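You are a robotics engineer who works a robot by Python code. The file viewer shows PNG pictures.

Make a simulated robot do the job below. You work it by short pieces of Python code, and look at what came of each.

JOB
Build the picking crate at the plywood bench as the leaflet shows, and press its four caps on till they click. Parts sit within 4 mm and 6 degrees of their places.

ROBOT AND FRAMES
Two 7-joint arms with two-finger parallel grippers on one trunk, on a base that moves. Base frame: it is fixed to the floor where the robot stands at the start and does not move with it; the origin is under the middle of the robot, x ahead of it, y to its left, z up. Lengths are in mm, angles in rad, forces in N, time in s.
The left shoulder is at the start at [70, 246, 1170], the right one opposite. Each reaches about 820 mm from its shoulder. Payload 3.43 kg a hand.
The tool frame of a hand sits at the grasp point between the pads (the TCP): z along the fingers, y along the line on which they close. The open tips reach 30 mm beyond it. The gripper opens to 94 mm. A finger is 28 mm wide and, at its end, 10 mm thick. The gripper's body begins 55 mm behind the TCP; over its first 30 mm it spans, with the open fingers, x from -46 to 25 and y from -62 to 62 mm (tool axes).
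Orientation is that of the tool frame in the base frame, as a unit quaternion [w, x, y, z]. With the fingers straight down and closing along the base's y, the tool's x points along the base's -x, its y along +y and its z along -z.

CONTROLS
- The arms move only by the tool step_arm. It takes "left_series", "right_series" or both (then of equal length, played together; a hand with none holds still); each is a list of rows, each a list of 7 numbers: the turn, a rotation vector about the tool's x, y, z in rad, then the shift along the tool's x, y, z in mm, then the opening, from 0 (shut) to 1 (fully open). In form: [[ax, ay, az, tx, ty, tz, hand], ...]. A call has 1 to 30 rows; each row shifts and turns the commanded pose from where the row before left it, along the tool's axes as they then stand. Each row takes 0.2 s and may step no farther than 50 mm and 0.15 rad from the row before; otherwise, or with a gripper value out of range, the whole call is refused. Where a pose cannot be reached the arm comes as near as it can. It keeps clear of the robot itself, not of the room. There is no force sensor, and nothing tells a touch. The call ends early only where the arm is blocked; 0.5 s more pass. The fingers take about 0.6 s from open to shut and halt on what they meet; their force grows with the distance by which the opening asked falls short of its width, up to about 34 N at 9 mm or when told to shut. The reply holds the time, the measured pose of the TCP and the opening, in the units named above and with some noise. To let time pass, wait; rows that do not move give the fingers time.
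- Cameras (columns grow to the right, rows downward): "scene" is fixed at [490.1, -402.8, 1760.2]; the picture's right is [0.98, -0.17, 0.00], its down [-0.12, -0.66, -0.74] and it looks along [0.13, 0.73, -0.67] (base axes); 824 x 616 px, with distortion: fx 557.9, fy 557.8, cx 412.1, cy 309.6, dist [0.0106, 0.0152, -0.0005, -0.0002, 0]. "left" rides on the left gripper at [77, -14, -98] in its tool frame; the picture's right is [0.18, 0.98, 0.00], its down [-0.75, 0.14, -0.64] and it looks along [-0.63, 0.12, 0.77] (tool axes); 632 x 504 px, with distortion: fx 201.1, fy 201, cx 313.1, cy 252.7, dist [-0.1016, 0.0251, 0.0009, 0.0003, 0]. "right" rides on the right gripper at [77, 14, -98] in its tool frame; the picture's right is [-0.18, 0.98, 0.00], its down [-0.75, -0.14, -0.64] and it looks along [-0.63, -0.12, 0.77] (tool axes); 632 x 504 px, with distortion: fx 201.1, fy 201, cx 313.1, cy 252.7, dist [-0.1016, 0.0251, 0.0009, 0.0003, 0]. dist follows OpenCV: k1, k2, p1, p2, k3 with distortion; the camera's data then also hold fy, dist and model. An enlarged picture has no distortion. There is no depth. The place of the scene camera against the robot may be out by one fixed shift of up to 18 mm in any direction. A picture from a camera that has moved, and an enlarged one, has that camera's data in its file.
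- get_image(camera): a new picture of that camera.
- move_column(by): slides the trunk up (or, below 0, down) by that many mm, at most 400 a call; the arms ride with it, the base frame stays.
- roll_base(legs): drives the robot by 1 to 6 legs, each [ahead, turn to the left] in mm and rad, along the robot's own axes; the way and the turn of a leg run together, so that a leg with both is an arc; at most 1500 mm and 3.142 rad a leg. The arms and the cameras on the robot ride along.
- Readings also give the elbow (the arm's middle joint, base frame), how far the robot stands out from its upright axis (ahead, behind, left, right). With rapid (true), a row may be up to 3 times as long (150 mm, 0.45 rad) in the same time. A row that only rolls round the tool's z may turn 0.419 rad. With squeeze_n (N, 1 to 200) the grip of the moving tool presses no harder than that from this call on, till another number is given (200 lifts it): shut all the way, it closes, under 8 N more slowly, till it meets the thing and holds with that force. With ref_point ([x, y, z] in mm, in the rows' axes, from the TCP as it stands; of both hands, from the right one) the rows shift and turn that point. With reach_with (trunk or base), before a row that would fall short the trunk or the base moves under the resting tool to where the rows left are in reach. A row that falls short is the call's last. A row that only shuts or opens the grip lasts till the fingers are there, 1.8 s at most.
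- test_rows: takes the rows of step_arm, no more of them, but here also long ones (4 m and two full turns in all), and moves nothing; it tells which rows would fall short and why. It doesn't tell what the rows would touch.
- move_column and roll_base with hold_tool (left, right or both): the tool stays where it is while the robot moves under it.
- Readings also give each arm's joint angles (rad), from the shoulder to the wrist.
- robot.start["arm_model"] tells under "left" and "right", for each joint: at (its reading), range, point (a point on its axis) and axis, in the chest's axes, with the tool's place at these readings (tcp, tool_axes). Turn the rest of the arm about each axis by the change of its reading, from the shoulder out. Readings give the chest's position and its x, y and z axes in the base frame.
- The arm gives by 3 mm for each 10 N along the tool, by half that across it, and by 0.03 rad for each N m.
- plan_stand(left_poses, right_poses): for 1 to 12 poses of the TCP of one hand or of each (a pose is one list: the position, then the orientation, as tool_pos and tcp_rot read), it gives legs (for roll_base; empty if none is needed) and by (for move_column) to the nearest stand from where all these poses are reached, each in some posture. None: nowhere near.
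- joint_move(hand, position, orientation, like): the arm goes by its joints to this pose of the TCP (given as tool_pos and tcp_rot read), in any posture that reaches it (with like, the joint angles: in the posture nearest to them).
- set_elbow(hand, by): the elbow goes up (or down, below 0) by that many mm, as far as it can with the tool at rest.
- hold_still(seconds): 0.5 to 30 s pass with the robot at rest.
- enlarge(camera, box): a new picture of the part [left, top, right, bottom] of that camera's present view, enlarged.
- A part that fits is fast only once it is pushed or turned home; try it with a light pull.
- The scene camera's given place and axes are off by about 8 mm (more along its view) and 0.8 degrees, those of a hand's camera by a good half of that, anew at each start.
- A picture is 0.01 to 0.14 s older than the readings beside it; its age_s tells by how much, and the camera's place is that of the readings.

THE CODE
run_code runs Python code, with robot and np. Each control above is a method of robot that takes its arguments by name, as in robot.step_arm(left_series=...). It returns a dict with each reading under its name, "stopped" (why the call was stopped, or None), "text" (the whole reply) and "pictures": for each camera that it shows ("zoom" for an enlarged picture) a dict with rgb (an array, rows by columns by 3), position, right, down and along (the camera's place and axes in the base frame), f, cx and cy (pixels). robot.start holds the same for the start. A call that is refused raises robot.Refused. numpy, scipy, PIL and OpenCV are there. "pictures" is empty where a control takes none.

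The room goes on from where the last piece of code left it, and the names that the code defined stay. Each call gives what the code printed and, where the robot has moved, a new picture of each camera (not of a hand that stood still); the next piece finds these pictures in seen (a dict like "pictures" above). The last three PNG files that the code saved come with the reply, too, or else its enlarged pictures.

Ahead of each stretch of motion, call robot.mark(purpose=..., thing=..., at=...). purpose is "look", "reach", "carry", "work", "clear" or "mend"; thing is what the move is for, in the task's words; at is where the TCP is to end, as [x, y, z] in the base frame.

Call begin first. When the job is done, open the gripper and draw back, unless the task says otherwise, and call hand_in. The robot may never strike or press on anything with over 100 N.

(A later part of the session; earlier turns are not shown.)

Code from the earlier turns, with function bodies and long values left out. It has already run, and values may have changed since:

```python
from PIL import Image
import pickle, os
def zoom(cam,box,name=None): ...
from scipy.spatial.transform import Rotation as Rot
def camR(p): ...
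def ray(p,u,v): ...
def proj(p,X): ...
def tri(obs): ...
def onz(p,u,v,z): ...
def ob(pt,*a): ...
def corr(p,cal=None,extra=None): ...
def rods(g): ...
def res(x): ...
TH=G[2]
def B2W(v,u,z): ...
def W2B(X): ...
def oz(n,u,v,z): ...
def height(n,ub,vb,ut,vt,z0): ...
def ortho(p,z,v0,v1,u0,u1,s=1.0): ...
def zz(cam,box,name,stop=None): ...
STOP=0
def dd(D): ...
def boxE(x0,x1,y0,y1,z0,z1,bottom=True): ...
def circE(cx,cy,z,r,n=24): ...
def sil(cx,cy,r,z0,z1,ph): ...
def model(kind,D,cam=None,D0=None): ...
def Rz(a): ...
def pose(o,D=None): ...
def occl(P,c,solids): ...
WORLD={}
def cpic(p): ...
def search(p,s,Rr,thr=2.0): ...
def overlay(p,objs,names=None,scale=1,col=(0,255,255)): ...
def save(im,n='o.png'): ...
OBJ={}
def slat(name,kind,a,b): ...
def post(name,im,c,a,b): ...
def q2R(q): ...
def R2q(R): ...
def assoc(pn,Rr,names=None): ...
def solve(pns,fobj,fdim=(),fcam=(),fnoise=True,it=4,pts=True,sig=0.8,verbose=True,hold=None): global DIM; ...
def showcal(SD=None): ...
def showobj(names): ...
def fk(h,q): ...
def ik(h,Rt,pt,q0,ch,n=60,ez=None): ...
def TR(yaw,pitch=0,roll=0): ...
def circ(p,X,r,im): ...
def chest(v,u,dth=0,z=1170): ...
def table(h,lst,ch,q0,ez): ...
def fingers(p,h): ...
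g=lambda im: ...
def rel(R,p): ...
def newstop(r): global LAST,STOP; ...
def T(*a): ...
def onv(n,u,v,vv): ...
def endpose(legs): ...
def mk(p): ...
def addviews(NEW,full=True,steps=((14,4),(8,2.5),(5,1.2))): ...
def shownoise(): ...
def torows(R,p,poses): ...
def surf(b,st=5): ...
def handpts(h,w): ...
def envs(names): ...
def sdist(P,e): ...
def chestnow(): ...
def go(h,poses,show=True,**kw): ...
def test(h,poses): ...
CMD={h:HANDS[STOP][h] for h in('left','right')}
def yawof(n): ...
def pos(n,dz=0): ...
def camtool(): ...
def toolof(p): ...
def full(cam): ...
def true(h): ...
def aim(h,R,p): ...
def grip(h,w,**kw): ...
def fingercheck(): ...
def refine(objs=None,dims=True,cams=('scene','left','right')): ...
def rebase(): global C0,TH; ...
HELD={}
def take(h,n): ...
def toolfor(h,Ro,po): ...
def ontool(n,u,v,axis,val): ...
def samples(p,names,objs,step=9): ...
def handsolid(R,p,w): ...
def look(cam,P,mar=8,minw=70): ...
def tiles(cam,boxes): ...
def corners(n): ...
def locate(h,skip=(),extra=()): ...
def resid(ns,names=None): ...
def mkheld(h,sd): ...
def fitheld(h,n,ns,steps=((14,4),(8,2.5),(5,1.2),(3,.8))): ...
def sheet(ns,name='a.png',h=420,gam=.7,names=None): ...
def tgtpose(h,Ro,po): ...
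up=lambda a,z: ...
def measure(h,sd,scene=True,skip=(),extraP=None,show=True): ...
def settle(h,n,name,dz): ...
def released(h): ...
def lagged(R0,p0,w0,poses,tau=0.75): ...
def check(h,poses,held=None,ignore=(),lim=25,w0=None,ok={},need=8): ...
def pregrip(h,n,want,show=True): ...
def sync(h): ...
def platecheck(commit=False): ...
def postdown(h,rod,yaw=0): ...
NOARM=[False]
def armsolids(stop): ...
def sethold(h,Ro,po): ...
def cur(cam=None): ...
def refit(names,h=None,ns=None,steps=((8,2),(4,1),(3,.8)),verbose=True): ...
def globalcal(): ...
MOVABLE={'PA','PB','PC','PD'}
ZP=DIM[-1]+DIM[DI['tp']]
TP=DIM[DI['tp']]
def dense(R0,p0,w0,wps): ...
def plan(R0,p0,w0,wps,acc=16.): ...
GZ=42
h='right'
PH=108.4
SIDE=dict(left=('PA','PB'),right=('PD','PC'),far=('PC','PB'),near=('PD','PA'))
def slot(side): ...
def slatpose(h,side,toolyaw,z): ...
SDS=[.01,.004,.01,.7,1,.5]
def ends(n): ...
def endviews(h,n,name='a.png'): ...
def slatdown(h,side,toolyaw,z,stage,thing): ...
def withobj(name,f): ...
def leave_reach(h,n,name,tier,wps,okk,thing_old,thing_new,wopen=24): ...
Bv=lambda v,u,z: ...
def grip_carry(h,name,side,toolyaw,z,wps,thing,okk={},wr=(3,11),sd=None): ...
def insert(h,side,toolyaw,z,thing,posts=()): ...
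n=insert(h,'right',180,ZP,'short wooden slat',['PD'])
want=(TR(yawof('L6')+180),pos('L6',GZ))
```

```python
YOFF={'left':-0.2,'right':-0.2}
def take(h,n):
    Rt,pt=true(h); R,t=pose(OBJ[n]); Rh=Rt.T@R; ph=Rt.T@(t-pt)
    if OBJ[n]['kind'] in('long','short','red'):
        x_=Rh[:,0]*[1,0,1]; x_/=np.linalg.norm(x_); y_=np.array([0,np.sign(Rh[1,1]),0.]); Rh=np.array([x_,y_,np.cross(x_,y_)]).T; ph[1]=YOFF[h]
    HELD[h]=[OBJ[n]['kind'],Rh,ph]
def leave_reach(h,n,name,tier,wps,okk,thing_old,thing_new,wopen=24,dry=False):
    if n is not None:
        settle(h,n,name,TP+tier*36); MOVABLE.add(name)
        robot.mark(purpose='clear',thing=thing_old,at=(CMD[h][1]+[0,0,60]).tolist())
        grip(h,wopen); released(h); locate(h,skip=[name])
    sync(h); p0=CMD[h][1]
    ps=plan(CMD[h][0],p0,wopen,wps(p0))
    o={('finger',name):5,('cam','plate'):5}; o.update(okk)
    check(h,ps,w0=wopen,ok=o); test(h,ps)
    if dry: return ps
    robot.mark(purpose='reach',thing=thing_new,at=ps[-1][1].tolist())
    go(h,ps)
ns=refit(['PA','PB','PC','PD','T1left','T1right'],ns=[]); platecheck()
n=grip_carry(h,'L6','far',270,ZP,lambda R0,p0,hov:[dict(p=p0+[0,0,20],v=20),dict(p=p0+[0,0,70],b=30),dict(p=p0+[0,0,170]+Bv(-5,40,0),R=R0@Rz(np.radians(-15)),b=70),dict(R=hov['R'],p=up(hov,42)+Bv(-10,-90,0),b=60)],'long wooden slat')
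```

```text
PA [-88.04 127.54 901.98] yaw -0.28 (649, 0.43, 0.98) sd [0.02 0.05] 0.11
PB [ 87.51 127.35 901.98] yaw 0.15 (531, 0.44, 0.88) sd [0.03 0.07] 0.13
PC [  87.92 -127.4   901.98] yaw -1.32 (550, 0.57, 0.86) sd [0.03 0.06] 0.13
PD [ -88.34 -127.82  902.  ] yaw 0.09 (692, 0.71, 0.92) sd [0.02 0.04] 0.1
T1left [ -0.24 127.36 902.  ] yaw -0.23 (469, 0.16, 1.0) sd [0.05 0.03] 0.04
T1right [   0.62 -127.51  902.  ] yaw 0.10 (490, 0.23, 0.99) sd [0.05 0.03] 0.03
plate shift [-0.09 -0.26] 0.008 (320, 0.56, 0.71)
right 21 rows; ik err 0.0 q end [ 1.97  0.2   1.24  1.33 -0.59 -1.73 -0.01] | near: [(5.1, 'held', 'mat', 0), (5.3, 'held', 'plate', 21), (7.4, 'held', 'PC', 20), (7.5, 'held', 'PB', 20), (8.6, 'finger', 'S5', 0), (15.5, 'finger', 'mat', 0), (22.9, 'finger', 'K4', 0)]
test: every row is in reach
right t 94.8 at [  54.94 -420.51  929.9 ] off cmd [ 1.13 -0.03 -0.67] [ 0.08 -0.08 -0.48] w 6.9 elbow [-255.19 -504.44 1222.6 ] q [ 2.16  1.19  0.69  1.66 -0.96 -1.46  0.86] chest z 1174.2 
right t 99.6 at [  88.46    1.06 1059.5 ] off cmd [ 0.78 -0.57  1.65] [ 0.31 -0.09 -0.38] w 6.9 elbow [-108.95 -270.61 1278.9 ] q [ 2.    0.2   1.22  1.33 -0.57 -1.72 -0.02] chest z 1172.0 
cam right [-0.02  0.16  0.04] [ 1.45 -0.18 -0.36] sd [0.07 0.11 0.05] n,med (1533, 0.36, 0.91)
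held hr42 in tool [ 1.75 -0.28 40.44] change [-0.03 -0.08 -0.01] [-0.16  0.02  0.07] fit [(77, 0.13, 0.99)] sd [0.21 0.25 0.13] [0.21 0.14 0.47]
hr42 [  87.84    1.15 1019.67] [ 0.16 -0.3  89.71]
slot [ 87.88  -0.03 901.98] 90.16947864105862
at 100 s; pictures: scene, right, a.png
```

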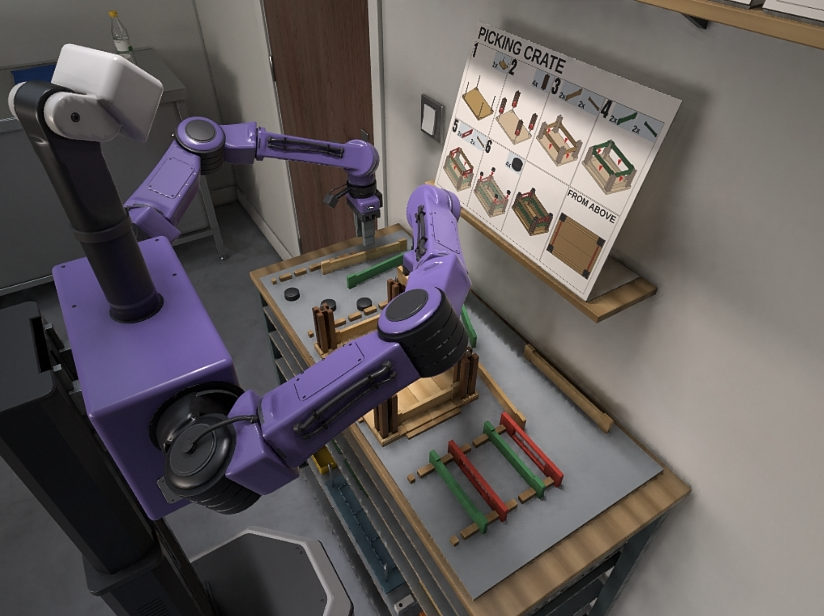

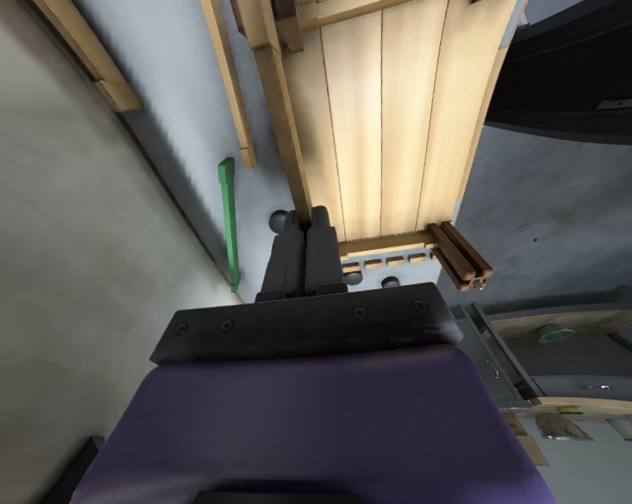

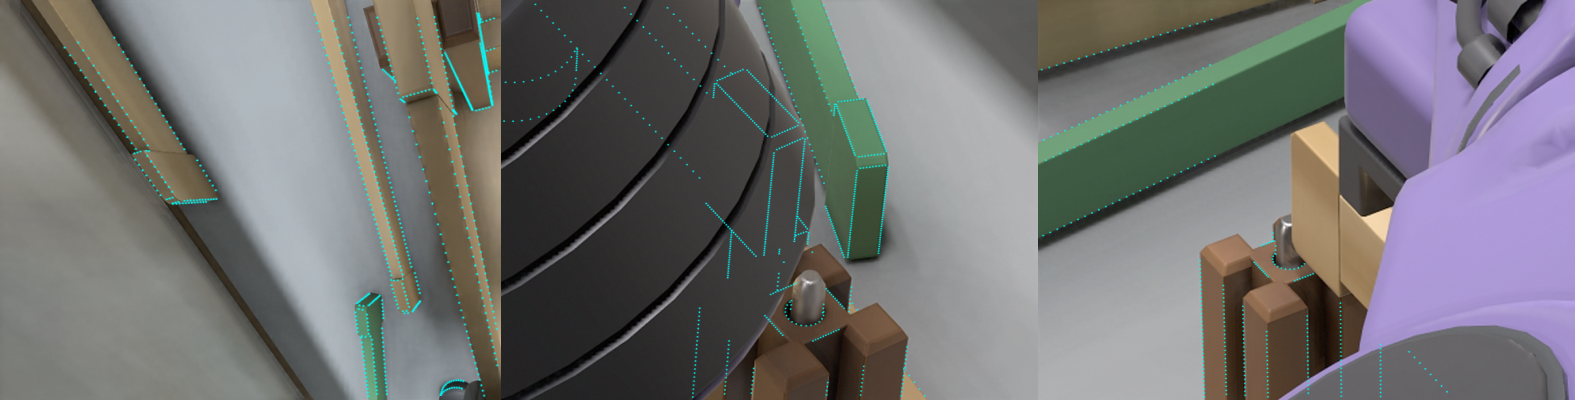

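```python
_hs=handsolid
def handsolid(R,p,w): return (R,p,[],[]) if NOARM[0] else _hs(R,p,w)
def endviews(h,n,name='a.png'):
    out=[]; c=cpic(full(h))['position']; E=sorted(ends(n),key=lambda P:np.linalg.norm(P.mean(0)-c)); Rt,pt=true(h)
    P=E[0] if OBJ[n]['kind']!='long' else E[0]-Rt[:,0]*28
    out.append(look(h,P,3)); sheet(out,'t.png',h=400); a=np.array(Image.open('t.png')); os.remove('t.png')
    NOARM[0]=True
    try: o2=[look('scene',P,2,minw=60) for P in E]; sheet(o2,'t.png',h=400,names=[n])
    finally: NOARM[0]=False
    b=np.array(Image.open('t.png')); os.remove('t.png'); save(np.hstack([a,b]),name); return out+o2
ev=endviews(h,n)
```

```text
at 100 s; pictures: a.png
```

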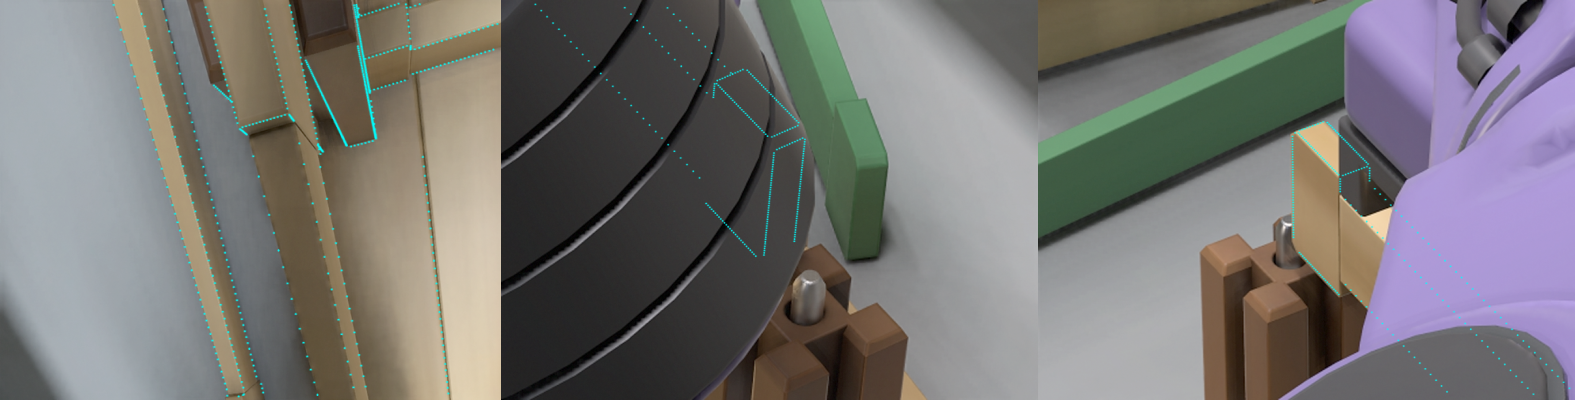

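```python
n=insert(h,'far',270,ZP,'long wooden slat')
```

```text
right 7 rows; ik err 0.0 q end [ 1.95  0.2   1.2   1.35 -0.64 -1.66 -0.03] | near: [(0.4, 'held', 'PC', 9), (0.5, 'held', 'PB', 9), (4.7, 'held', 'plate', 0)]
right t 101.4 at [  88.15   -1.08 1031.5 ] off cmd [ 0.67 -2.66  0.66] [ 0.07 -0.21  0.13] w 6.9 elbow [-103.24 -273.84 1266.8 ] q [ 1.95  0.21  1.21  1.36 -0.65 -1.67 -0.03] chest z 1171.9 
cam right [0.02 0.15 0.16] [2.15 0.08 0.13] sd [0.06 0.09 0.04] n,med (1460, 0.41, 0.86)
held hr43 in tool [ 1.76 -0.26 40.44] change [0.02 0.01 0.  ] [-0.01  0.01 -0.02] fit [(75, 0.17, 0.99)] sd [0.22 0.25 0.13] [0.21 0.15 0.47]
hr43 [ 88.61  -0.7  991.13] [-0.23  0.03 90.24]
threaded: off [ 0.73 -0.67  0.73] slip deg 0.02737784894387172 slip mm [0.02 0.01 0.  ]
right 7 rows; ik err 0.0 q end [ 1.8   0.19  1.15  1.35 -0.83 -1.49 -0.06] | near: [(-0.3, 'held', 'plate', 6), (-0.2, 'held', 'PC', 0), (0.1, 'held', 'PB', 0), (6.5, 'held', 'T1left', 9), (6.5, 'held', 'T1right', 9), (10.1, 'finger', 'plate', 6), (11.6, 'held', 'mat', 6), (21.9, 'finger', 'mat', 6)]
right t 103.1 at [ 87.84  -1.6  942.4 ] off cmd [ 0.35 -3.19  0.26] [-0.04  0.14  0.09] w 6.9 elbow [ -88.61 -269.19 1227.  ] q [ 1.8   0.19  1.14  1.36 -0.82 -1.49 -0.07] chest z 1170.5 
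cam right [-0.08  0.24  0.15] [0.2  0.05 0.72] sd [0.07 0.08 0.04] n,med (762, 0.42, 0.88)
held hr44 in tool [ 1.18 -0.35 40.58] change [-0.58 -0.09  0.14] [-0.11 -0.    0.08] fit [(72, 0.24, 0.92)] sd [0.24 0.33 0.15] [0.22 0.21 0.48]
hr44 [ 87.7   -0.21 901.69] [ 0.5  -0.14 90.15]
target z 901.9964020038146
at 103 s; pictures: scene, right, a.png
```

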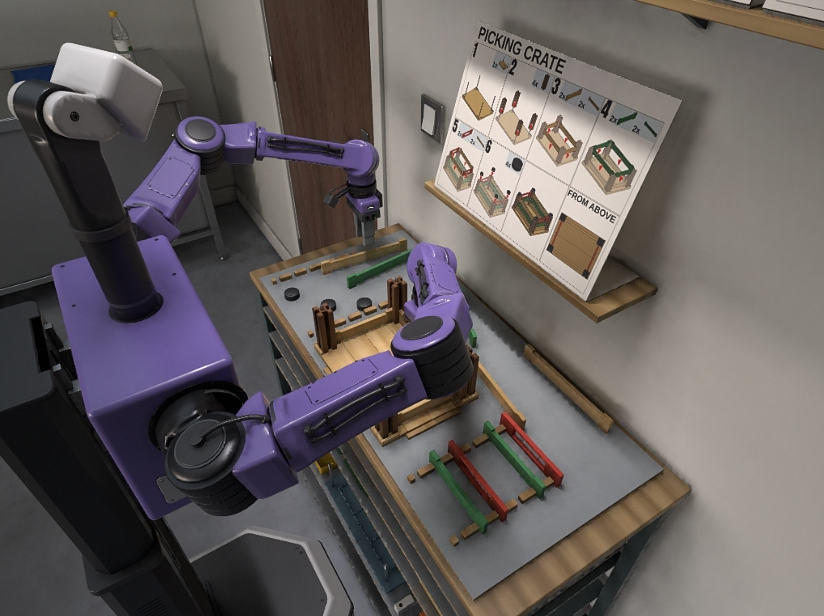

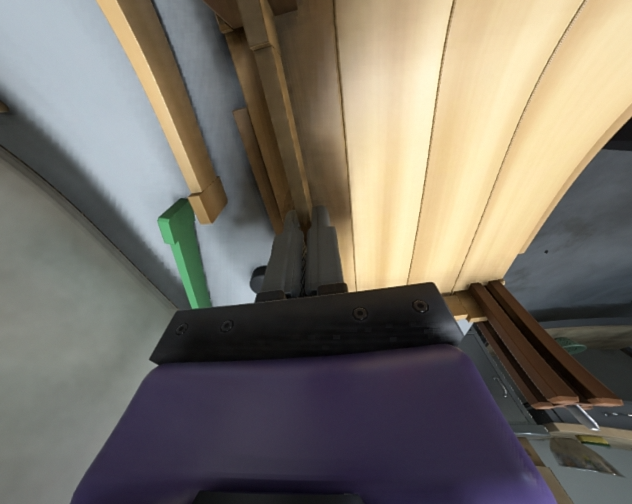

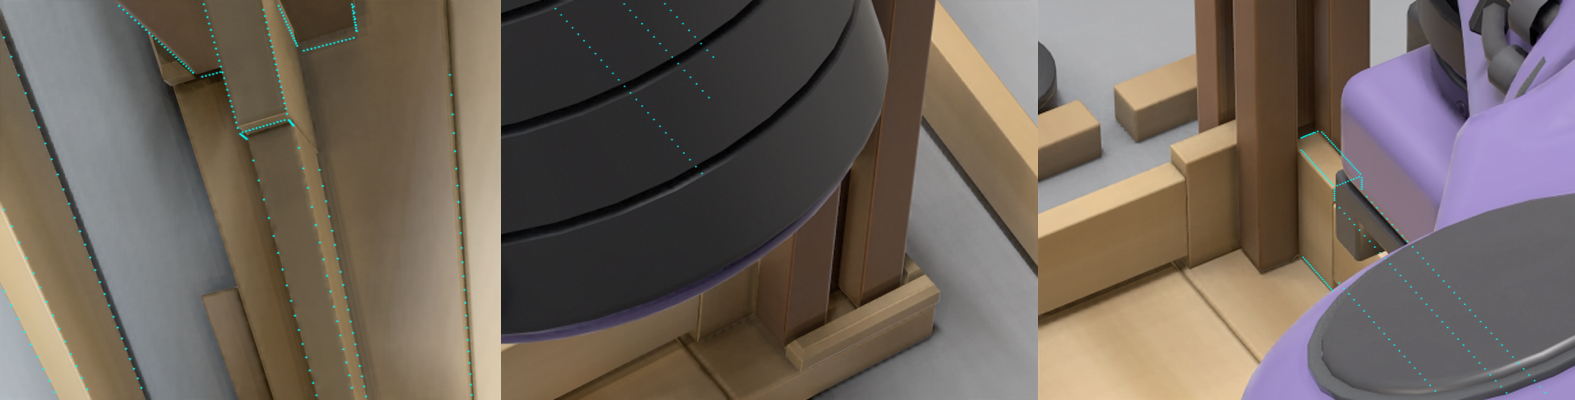

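```python
want=(TR(yawof('S2')+180),pos('S2',GZ)); wantR=want
leave_reach(h,n,'T1far',0,lambda p0:[dict(p=p0+[0,0,35],v=25),dict(p=np.r_[p0[:2],1090]+Bv(-10,0,0),b=60),dict(R=want[0],p=np.r_[want[1][:2],1090],b=80),dict(p=want[1]+[0,0,30],v=35),dict(p=want[1],v=14)],
   {('finger','S2'):6,('finger','S3'):3.5},'long wooden slat','short green slat')
e=pregrip(h,'S2',want,False)
h='left'; locate(h); sync(h); want=(TR(yawof('L1')+180),pos('L1',GZ))
ps=plan(*CMD[h],[dict(R=want[0],p=want[1]+[0,0,30],v=25),dict(p=want[1],v=14)])
check(h,ps,ok={('finger','L1'):6,('finger','K1'):4})
robot.mark(purpose='reach',thing='long wooden slat',at=want[1].tolist())
go(h,ps); e=pregrip(h,'L1',want)
ns=refit(['PA','PB','PC','PD','T1left','T1right','T1far'],ns=[]); platecheck()
```

```text
right t 104.2 at [ 86.78  -1.83 941.5 ] off cmd [-0.71 -3.42 -0.64] [0.03 0.05 0.09] w 23.9 elbow [ -91.21 -269.24 1226.2 ] q [ 1.8   0.19  1.14  1.36 -0.82 -1.49 -0.07] chest z 1170.4 
cam right [-0.1   0.21  0.1 ] [ 1.04 -1.07  0.55] sd [0.07 0.08 0.04] n,med (703, 0.35, 0.9)
right 20 rows; ik err 0.0 q end [ 2.05  1.37  0.91  2.22 -1.12 -1.63 -0.25] | near: [(5.0, 'finger', 'S3', 22), (7.3, 'finger', 'T1far', 0), (8.0, 'finger', 'S2', 18), (12.0, 'finger', 'mat', 19), (13.4, 'finger', 'plate', 0)]
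test: every row is in reach
right t 108.8 at [ -48.52 -301.9   933.2 ] off cmd [ 1.46 -1.95  1.09] [-0.32  0.06  0.22] w 23.9 elbow [-294.26 -521.16 1193.4 ] q [ 2.06  1.36  0.9   2.21 -1.13 -1.63 -0.26] chest z 1173.5 
cam right [-0.   -0.04  0.07] [ 0.79 -1.34  0.83] sd [0.04 0.07 0.04] n,med (1964, 0.36, 0.86)
true-want in tool [ 0.03  0.37 -1.07] [ 0.07  0.19 -0.25] (583, 0.32, 0.86)
cam left [0.02 0.   0.03] [-0.75 -1.4  -0.13] sd [0.05 0.07 0.07] n,med (1203, 0.39, 0.92)
left 5 rows; ik err 0.0 q end [ 1.94  0.82  0.83  1.32 -0.78 -1.42  0.66] | near: [(3.8, 'finger', 'K1', 7), (12.0, 'finger', 'mat', 4), (13.0, 'finger', 'L1', 3), (24.1, 'finger', 'L2', 4)]
Traceback (most recent call last):
  File "code68", line 8, in <module>
    check(h,ps,ok={('finger','L1'):6,('finger','K1'):4})
    ~~~~~^^^^^^^^^^^^^^^^^^^^^^^^^^^^^^^^^^^^^^^^^^^^^^^
RuntimeError: too near: [(3.8, 'finger', 'K1', 7)] ik 0.0
at 109 s; pictures: scene, right, 810_zoom.png, 811_zoom.png, 812_zoom.png
```

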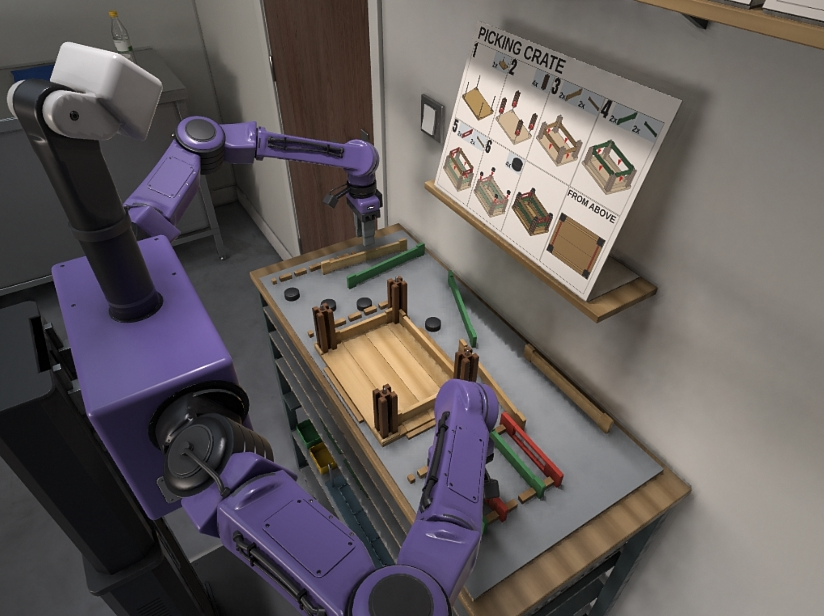

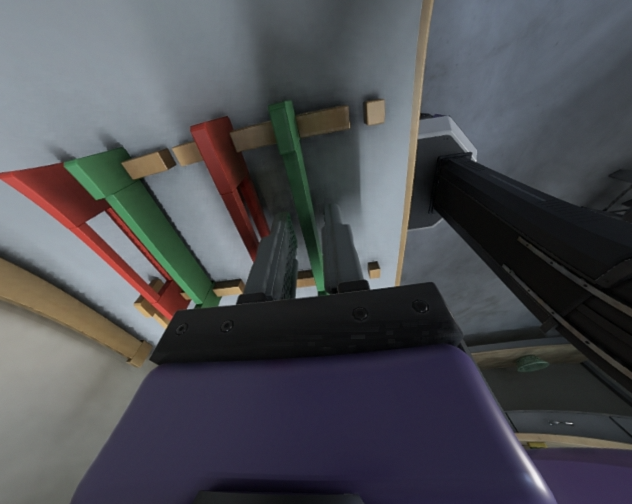

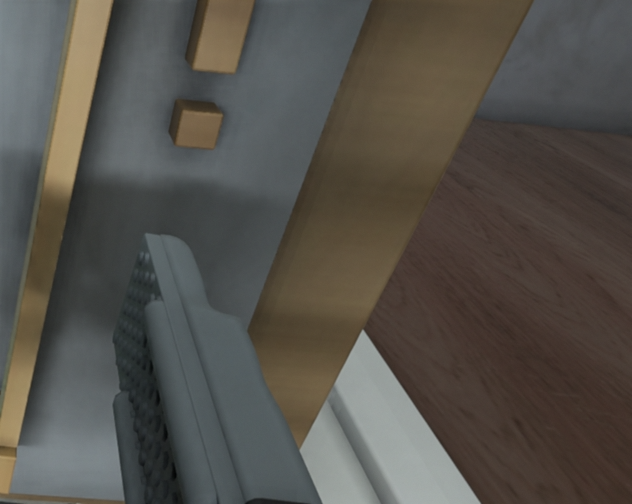

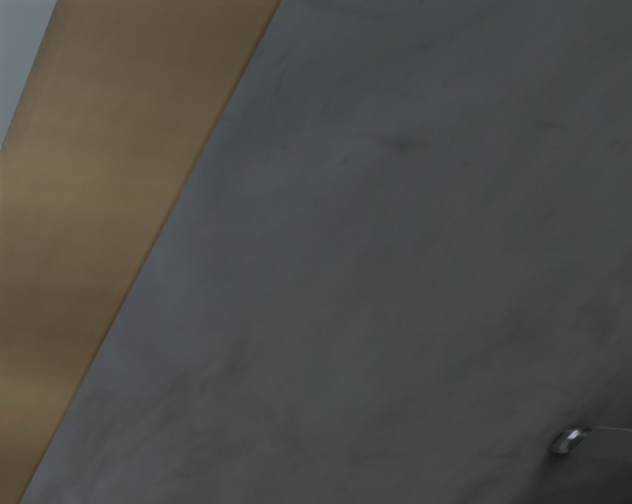

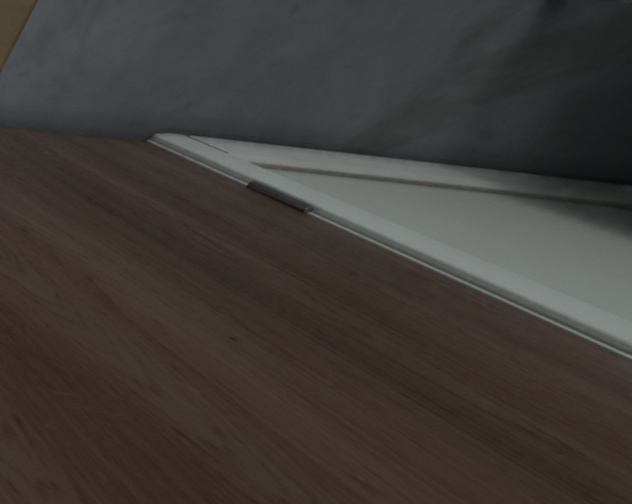

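```python
ps=plan(*CMD[h],[dict(R=want[0],p=want[1]+[0,0,30],v=25,w=24),dict(p=want[1],v=14)])
check(h,ps,ok={('finger','L1'):6,('finger','K1'):4})
robot.mark(purpose='reach',thing='long wooden slat',at=want[1].tolist())
go(h,ps); e=pregrip(h,'L1',want)
ns=refit(['PA','PB','PC','PD','T1left','T1right','T1far'],ns=[]); platecheck()
```

```text
left 5 rows; ik err 0.0 q end [ 1.94  0.82  0.83  1.32 -0.78 -1.42  0.66] | near: [(8.0, 'finger', 'L1', 3), (8.7, 'finger', 'K1', 4), (12.0, 'finger', 'mat', 4)]
left t 110.3 at [135.39 370.56 931.  ] off cmd [ 0.27 -0.9  -1.11] [ 0.03  0.11 -0.1 ] w 23.8 elbow [-172.31  448.45 1227.4 ] q [ 1.94  0.81  0.83  1.32 -0.78 -1.43  0.66] chest z 1170.5 
cam left [-0.   -0.   -0.02] [-1.32 -1.6  -1.16] sd [0.04 0.05 0.04] n,med (1276, 0.37, 0.91)
true-want in tool [ 0.45 -0.09 -0.23] [-0.11  0.03  0.13] (495, 0.41, 0.94)
PA [-88.05 127.54 901.98] yaw -0.30 (650, 0.44, 0.97) sd [0.02 0.05] 0.11
PB [ 87.23 127.34 901.98] yaw -1.94 (612, 0.35, 0.93) sd [0.03 0.07] 0.12
PC [  87.95 -127.83  901.98] yaw -0.53 (26, 0.3, 0.96) sd [0.14 0.17] 0.62
PD [ -88.32 -127.8   902.  ] yaw 0.07 (727, 0.68, 0.93) sd [0.02 0.04] 0.1
T1left [ -0.24 127.4  902.  ] yaw -0.18 (538, 0.17, 0.99) sd [0.05 0.03] 0.03
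T1right [   0.63 -127.71  902.  ] yaw -0.08 (129, 0.24, 0.99) sd [0.09 0.13] 0.16
T1far [ 87.26  -0.59 902.  ] yaw 90.29 (367, 0.3, 0.99) sd [0.05 0.08] 0.03
plate shift [-0.07 -0.24] 0.023 (365, 0.41, 0.9)
at 110 s; pictures: scene, left, a.png
```

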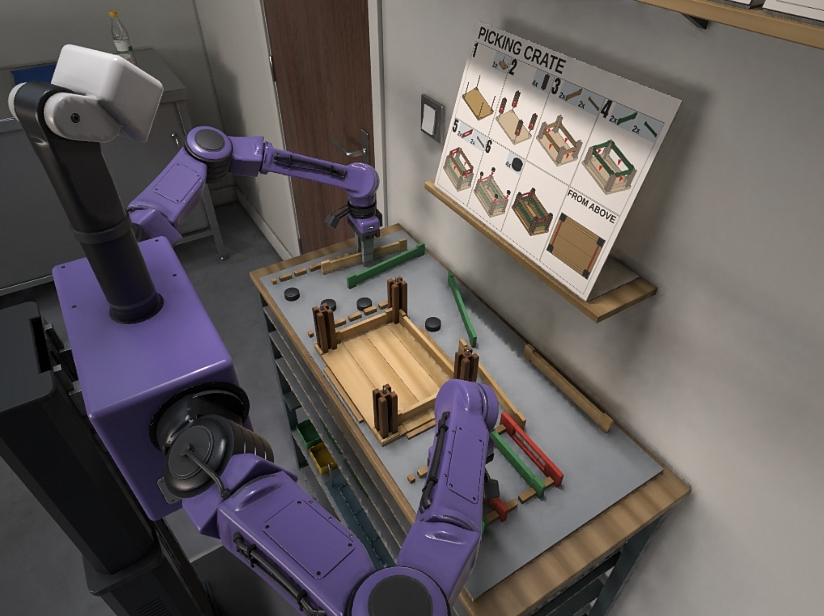

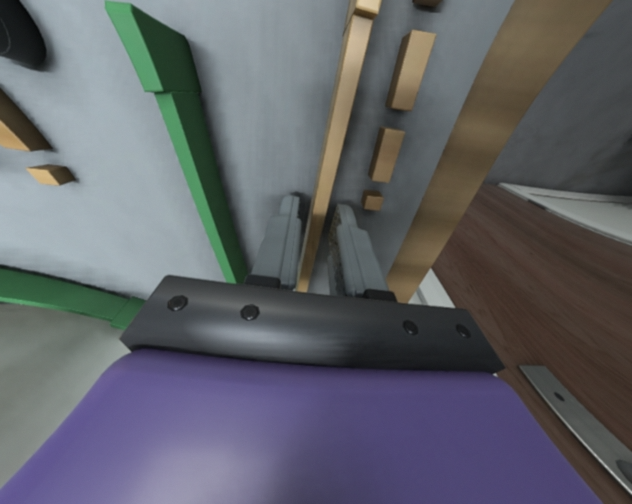

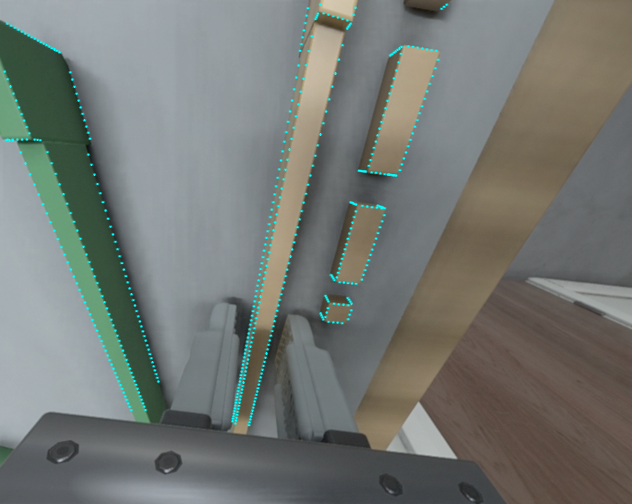

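```python
n=grip_carry(h,'L1','near',90,ZP,lambda R0,p0,hov:[dict(p=p0+[0,0,20],v=20),dict(p=p0+[0,0,70],b=30),dict(p=p0+[0,0,165]+Bv(-70,-30,0),R=R0@Rz(np.radians(15)),b=70),dict(R=hov['R'],p=up(hov,42)+Bv(20,80,0),b=60)],'long wooden slat')
```

```text
left 20 rows; ik err 0.0 q end [ 2.18  0.35  1.27  1.99 -0.6  -1.54  0.36] | near: [(5.0, 'held', 'mat', 0), (5.5, 'held', 'plate', 20), (7.6, 'held', 'PA', 19), (7.6, 'held', 'PD', 19), (10.5, 'finger', 'K1', 0), (17.2, 'finger', 'mat', 0), (19.5, 'held', 'K1', 0)]
test: every row is in reach
left t 110.9 at [135.57 370.48 931.  ] off cmd [ 0.92 -0.92 -1.35] [-0.09  0.09  0.03] w 7.0 elbow [-172.31  448.45 1227.4 ] q [ 1.94  0.81  0.83  1.32 -0.78 -1.43  0.66] chest z 1170.5 
left t 115.4 at [ -87.08   -0.46 1058.9 ] off cmd [ 0.95 -0.78 -0.73] [0.16 0.13 0.1 ] w 7.0 elbow [-141.89  322.14 1325.5 ] q [ 2.18  0.34  1.27  1.99 -0.61 -1.55  0.36] chest z 1172.5 
cam left [-0.21  0.01 -0.03] [0.44 0.51 0.29] sd [0.08 0.12 0.08] n,med (1710, 0.24, 0.91)
held hl49 in tool [-0.08 -0.36 42.14] change [ 0.4  -0.16 -0.09] [0.3  0.02 0.17] fit [(67, 0.37, 0.85)] sd [0.24 0.25 0.14] [0.21 0.18 0.47]
hl49 [ -87.85    0.97 1017.99] [ -0.4    0.02 -90.11]
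held hl49 in tool [-0.05  0.09 42.2 ] change [0.02 0.45 0.05] [-0.15  0.32 -0.28] fit [(65, 0.56, 0.83), (135, 0.29, 0.87)] sd [0.13 0.17 0.03] [0.08 0.14 0.34]
hl49 [ -87.4     1.   1017.94] [ -0.24   0.34 -89.83]
slot [-88.22  -0.13 901.99] 89.94420491266234
at 115 s; pictures: scene, left, a.png
```

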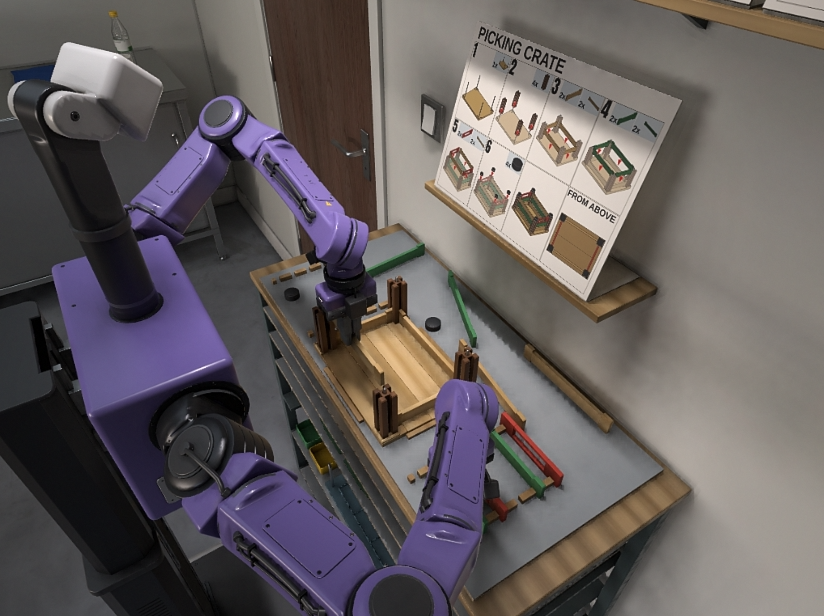

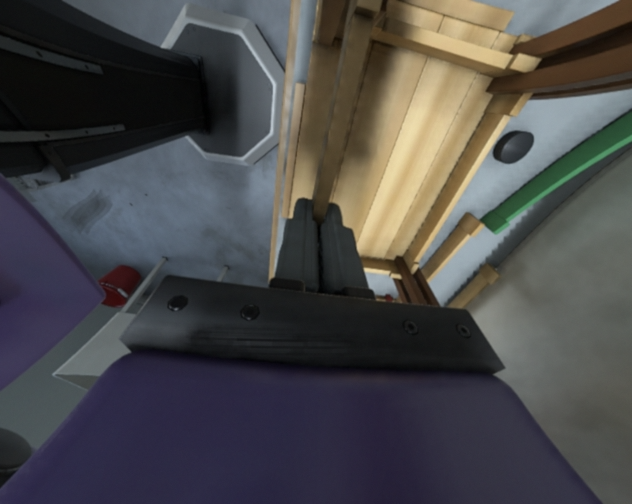

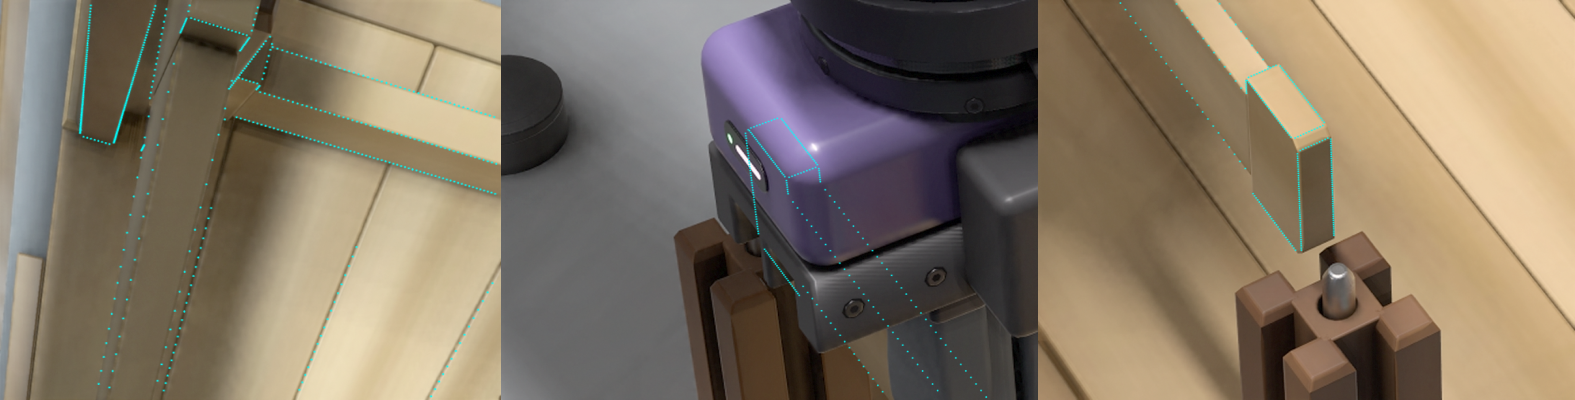

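```python
n=insert(h,'near',90,ZP,'long wooden slat')
```

```text
left 7 rows; ik err 0.0 q end [ 2.13  0.34  1.24  2.02 -0.7  -1.48  0.37] | near: [(0.7, 'held', 'PA', 9), (0.7, 'held', 'PD', 9), (5.0, 'held', 'plate', 0)]
left t 117.3 at [ -88.11   -1.99 1032.7 ] off cmd [ 0.31 -2.13  0.11] [-0.01  0.21 -0.04] w 7.0 elbow [-135.04  318.25 1311.2 ] q [ 2.13  0.34  1.25  2.01 -0.7  -1.49  0.37] chest z 1172.0 
cam left [-0.07 -0.01  0.07] [0.52 0.2  0.51] sd [0.07 0.12 0.07] n,med (1557, 0.24, 0.9)
held hl50 in tool [-0.01 -0.21 42.12] change [ 0.04 -0.29 -0.07] [0.03 0.02 0.17] fit [(66, 0.41, 0.74)] sd [0.24 0.25 0.14] [0.22 0.17 0.48]
hl50 [-88.25  -0.67 991.27] [ -0.14  -0.08 -90.33]
held hl50 in tool [-0.03  0.16 42.04] change [-0.02  0.37 -0.08] [-0.08  0.07 -0.22] fit [(65, 0.57, 0.72), (114, 0.22, 0.93)] sd [0.13 0.19 0.03] [0.1  0.14 0.36]
hl50 [-87.88  -0.69 991.35] [ -0.07  -0.   -90.11]
threaded: off [ 0.34 -0.56  0.96] slip deg 0.11538628549077805 slip mm [ 0.02  0.07 -0.16]
left 7 rows; ik err 0.0 q end [ 1.97  0.29  1.13  2.02 -0.97 -1.32  0.39] | near: [(-0.3, 'held', 'plate', 6), (0.2, 'held', 'PA', 0), (0.2, 'held', 'PD', 0), (7.0, 'held', 'T1left', 9), (7.5, 'held', 'T1right', 4), (11.6, 'finger', 'plate', 6), (11.6, 'held', 'mat', 6), (23.5, 'finger', 'mat', 6)]
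left t 119.0 at [-87.19  -0.74 943.3 ] off cmd [ 1.27 -0.94 -0.44] [ 0.4   0.1  -0.06] w 7.0 elbow [-110.3   303.32 1269.5 ] q [ 1.96  0.28  1.13  2.01 -0.97 -1.33  0.39] chest z 1172.7 
cam left [-0.09 -0.03 -0.13] [0.88 0.76 0.63] sd [0.11 0.28 0.26] n,med (445, 0.26, 0.83)
held hl51 in tool [-0.18 -0.01 42.13] change [-0.15 -0.17  0.09] [ 0.08 -0.01  0.1 ] fit [(68, 0.23, 0.91)] sd [0.24 0.24 0.14] [0.21 0.17 0.47]
hl51 [-88.17  -0.66 901.91] [ -0.09   0.3  -90.2 ]
held hl51 in tool [-0.18 -0.02 42.14] change [ 0.   -0.01  0.01] [-0.04  0.    0.01] fit [(68, 0.24, 0.91), (70, 0.16, 1.0)] sd [0.22 0.2  0.07] [0.11 0.17 0.43]
hl51 [-88.18  -0.66 901.9 ] [ -0.06   0.3  -90.21]
target z 901.9964020038146
at 119 s; pictures: scene, left, a.png
```

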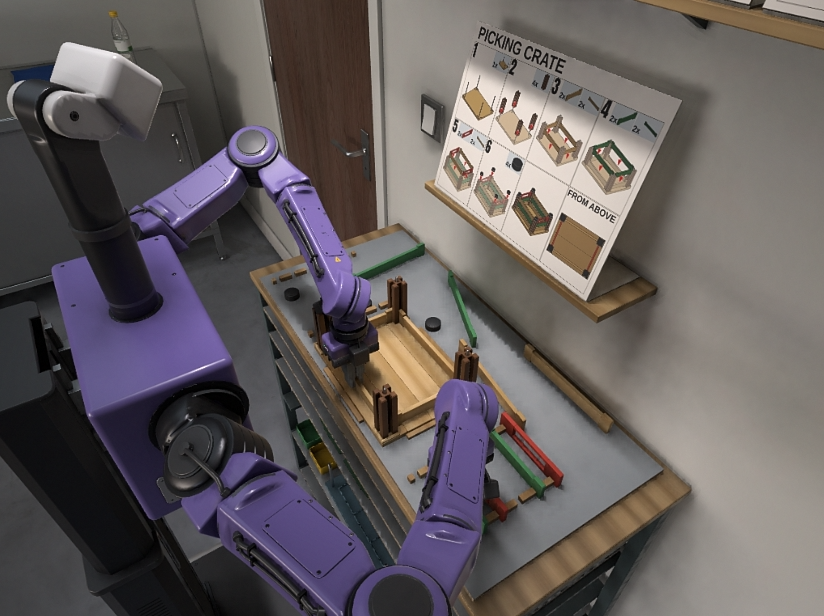

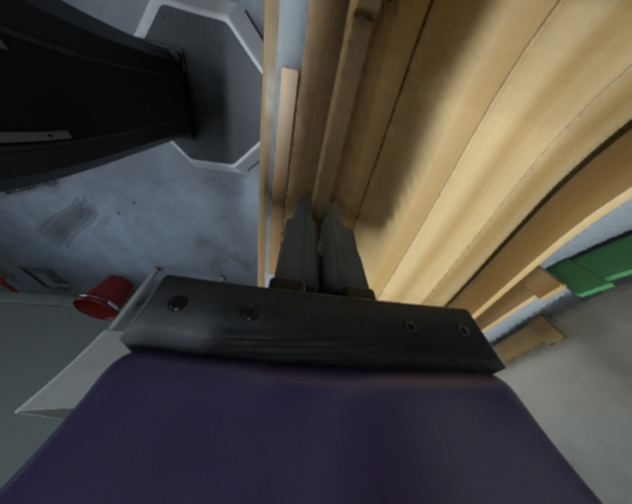

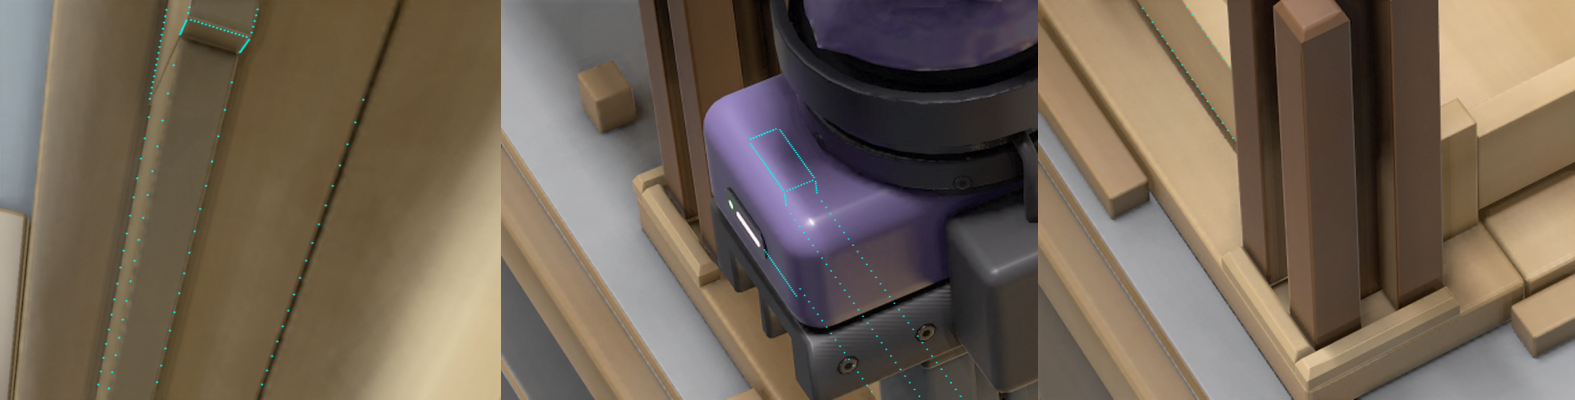

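```python
want=(TR(yawof('L2')+180),pos('L2',GZ)); wantL=want
leave_reach(h,n,'T1near',0,lambda p0:[dict(p=p0+[0,0,35],v=25),dict(p=np.r_[p0[:2],1095]+Bv(5,5,0),b=60),dict(R=want[0],p=np.r_[want[1][:2],1095]-Bv(30,10,0),b=80),dict(p=want[1]+[0,0,35],v=35,b=10),dict(p=want[1],v=14)],
   {('finger','L2'):6},'long wooden slat','long green slat')
e=pregrip(h,'L2',want,False)
ns=refit(['PA','PB','PC','PD','T1left','T1right','T1far','T1near'],ns=[]); platecheck()
sheet([look('scene',np.r_[corners('PA'),corners('PB'),corners('PD')],8)],'b.png',h=600)
h='right'; e=pregrip(h,'S2',wantR,False)
n=grip_carry(h,'S2','left',180,ZP+36,lambda R0,p0,hov:[dict(p=p0+[0,0,20],v=15),dict(p=p0+[0,0,60],b=15),dict(p=p0+[0,0,175]+Bv(15,10,0),R=R0@Rz(np.radians(12)),b=70),dict(R=hov['R'],p=up(hov,42)+Bv(-5,-110,0),b=60)],'short green slat',
  {('finger','S3'):4})
```

```text
left t 119.6 at [-86.31  -1.51 942.5 ] off cmd [ 2.15 -1.71 -1.24] [ 0.4   0.1  -0.15] w 23.8 elbow [-110.92  302.27 1271.7 ] q [ 1.96  0.28  1.13  2.01 -0.97 -1.33  0.39] chest z 1172.6 
cam left [-0.06 -0.02 -0.04] [0.59 0.64 0.87] sd [0.1  0.28 0.27] n,med (424, 0.26, 0.83)
left 25 rows; ik err 0.0 q end [ 1.93  0.59  0.76  1.2  -0.64 -1.37  0.86] | near: [(7.9, 'finger', 'L2', 23), (7.9, 'finger', 'T1near', 1), (12.0, 'finger', 'mat', 24), (15.6, 'finger', 'plate', 0)]
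test: every row is in reach
left t 125.1 at [163.97 309.27 930.6 ] off cmd [-0.07  1.   -1.51] [-0.33  0.16  0.16] w 23.8 elbow [-135.21  400.57 1241.7 ] q [ 1.94  0.59  0.75  1.21 -0.64 -1.36  0.86] chest z 1171.4 
cam left [-0.03  0.05 -0.08] [-0.29  0.01 -1.18] sd [0.04 0.06 0.04] n,med (909, 0.44, 0.85)
true-want in tool [0.86 1.65 1.23] [ 0.2   0.14 -0.27] (474, 0.42, 0.84)
PA [-88.02 127.52 901.98] yaw -0.25 (729, 0.39, 0.98) sd [0.02 0.05] 0.11
PB [ 87.23 127.34 901.98] yaw -1.97 (613, 0.35, 0.92) sd [0.03 0.07] 0.12
PC [  87.95 -127.83  901.98] yaw -0.55 (26, 0.29, 0.96) sd [0.14 0.17] 0.63
PD [ -88.39 -127.82  902.  ] yaw 0.05 (1000, 0.55, 0.92) sd [0.02 0.04] 0.09
T1left [ -0.24 127.4  902.  ] yaw -0.19 (572, 0.16, 1.0) sd [0.05 0.03] 0.03
T1right [   0.6 -127.7  902. ] yaw -0.08 (168, 0.21, 0.99) sd [0.08 0.12] 0.15
T1far [ 87.26  -0.59 902.  ] yaw 90.29 (416, 0.26, 0.99) sd [0.05 0.08] 0.03
T1near [-88.35  -0.14 902.  ] yaw -90.32 (499, 0.31, 0.9) sd [0.04 0.07] 0.02
plate shift [-0.07 -0.24] 0.019 (518, 0.43, 0.93)
cam right [-0.02 -0.05  0.07] [ 0.84 -1.51  1.13] sd [0.04 0.07 0.04] n,med (1966, 0.36, 0.87)
true-want in tool [ 0.01  0.15 -0.65] [ 0.1   0.17 -0.23] (582, 0.35, 0.87)
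right 21 rows; ik err 0.0 q end [ 2.24 -0.19  1.04  1.3  -0.27 -1.49  1.58] | near: [(0.8, 'held', 'K4', 1), (1.2, 'held', 'K3', 1), (5.2, 'held', 'mat', 0), (5.3, 'held', 'plate', 23), (5.6, 'finger', 'S3', 0), (7.5, 'held', 'PB', 20), (7.6, 'held', 'PA', 20), (17.8, 'finger', 'mat', 0)]
test: every row is in reach
right t 125.7 at [ -48.21 -301.92  933.2 ] off cmd [ 1.92 -1.96  0.43] [-0.15  0.16 -0.01] w 6.8 elbow [-292.79 -522.06 1190.6 ] q [ 2.06  1.37  0.9   2.21 -1.12 -1.63 -0.26] chest z 1171.4 
right t 130.5 at [   0.73  126.03 1061.3 ] off cmd [ 1.13 -1.8   1.25] [-0.07  0.08 -0.  ] w 6.8 elbow [-149.79 -163.31 1330.9 ] q [ 2.24 -0.18  1.05  1.3  -0.28 -1.5   1.59] chest z 1171.7 
cam right [-0.09 -0.   -0.09] [ 0.6  -0.07  0.09] sd [0.03 0.06 0.03] n,med (3159, 0.34, 0.91)
held hr55 in tool [-0.06 -0.24 42.58] change [ 0.08 -0.04 -0.08] [ 0.11  0.04 -0.01] fit [(113, 0.2, 0.99)] sd [0.19 0.16 0.15] [0.09 0.16 0.39]
hr55 [   1.45  126.92 1018.67] [-0.31  0.02  0.07]
slot [ -0.39 127.62 901.98] 0.12451169932385832
at 130 s; pictures: scene, right, left, b.png, a.png
```

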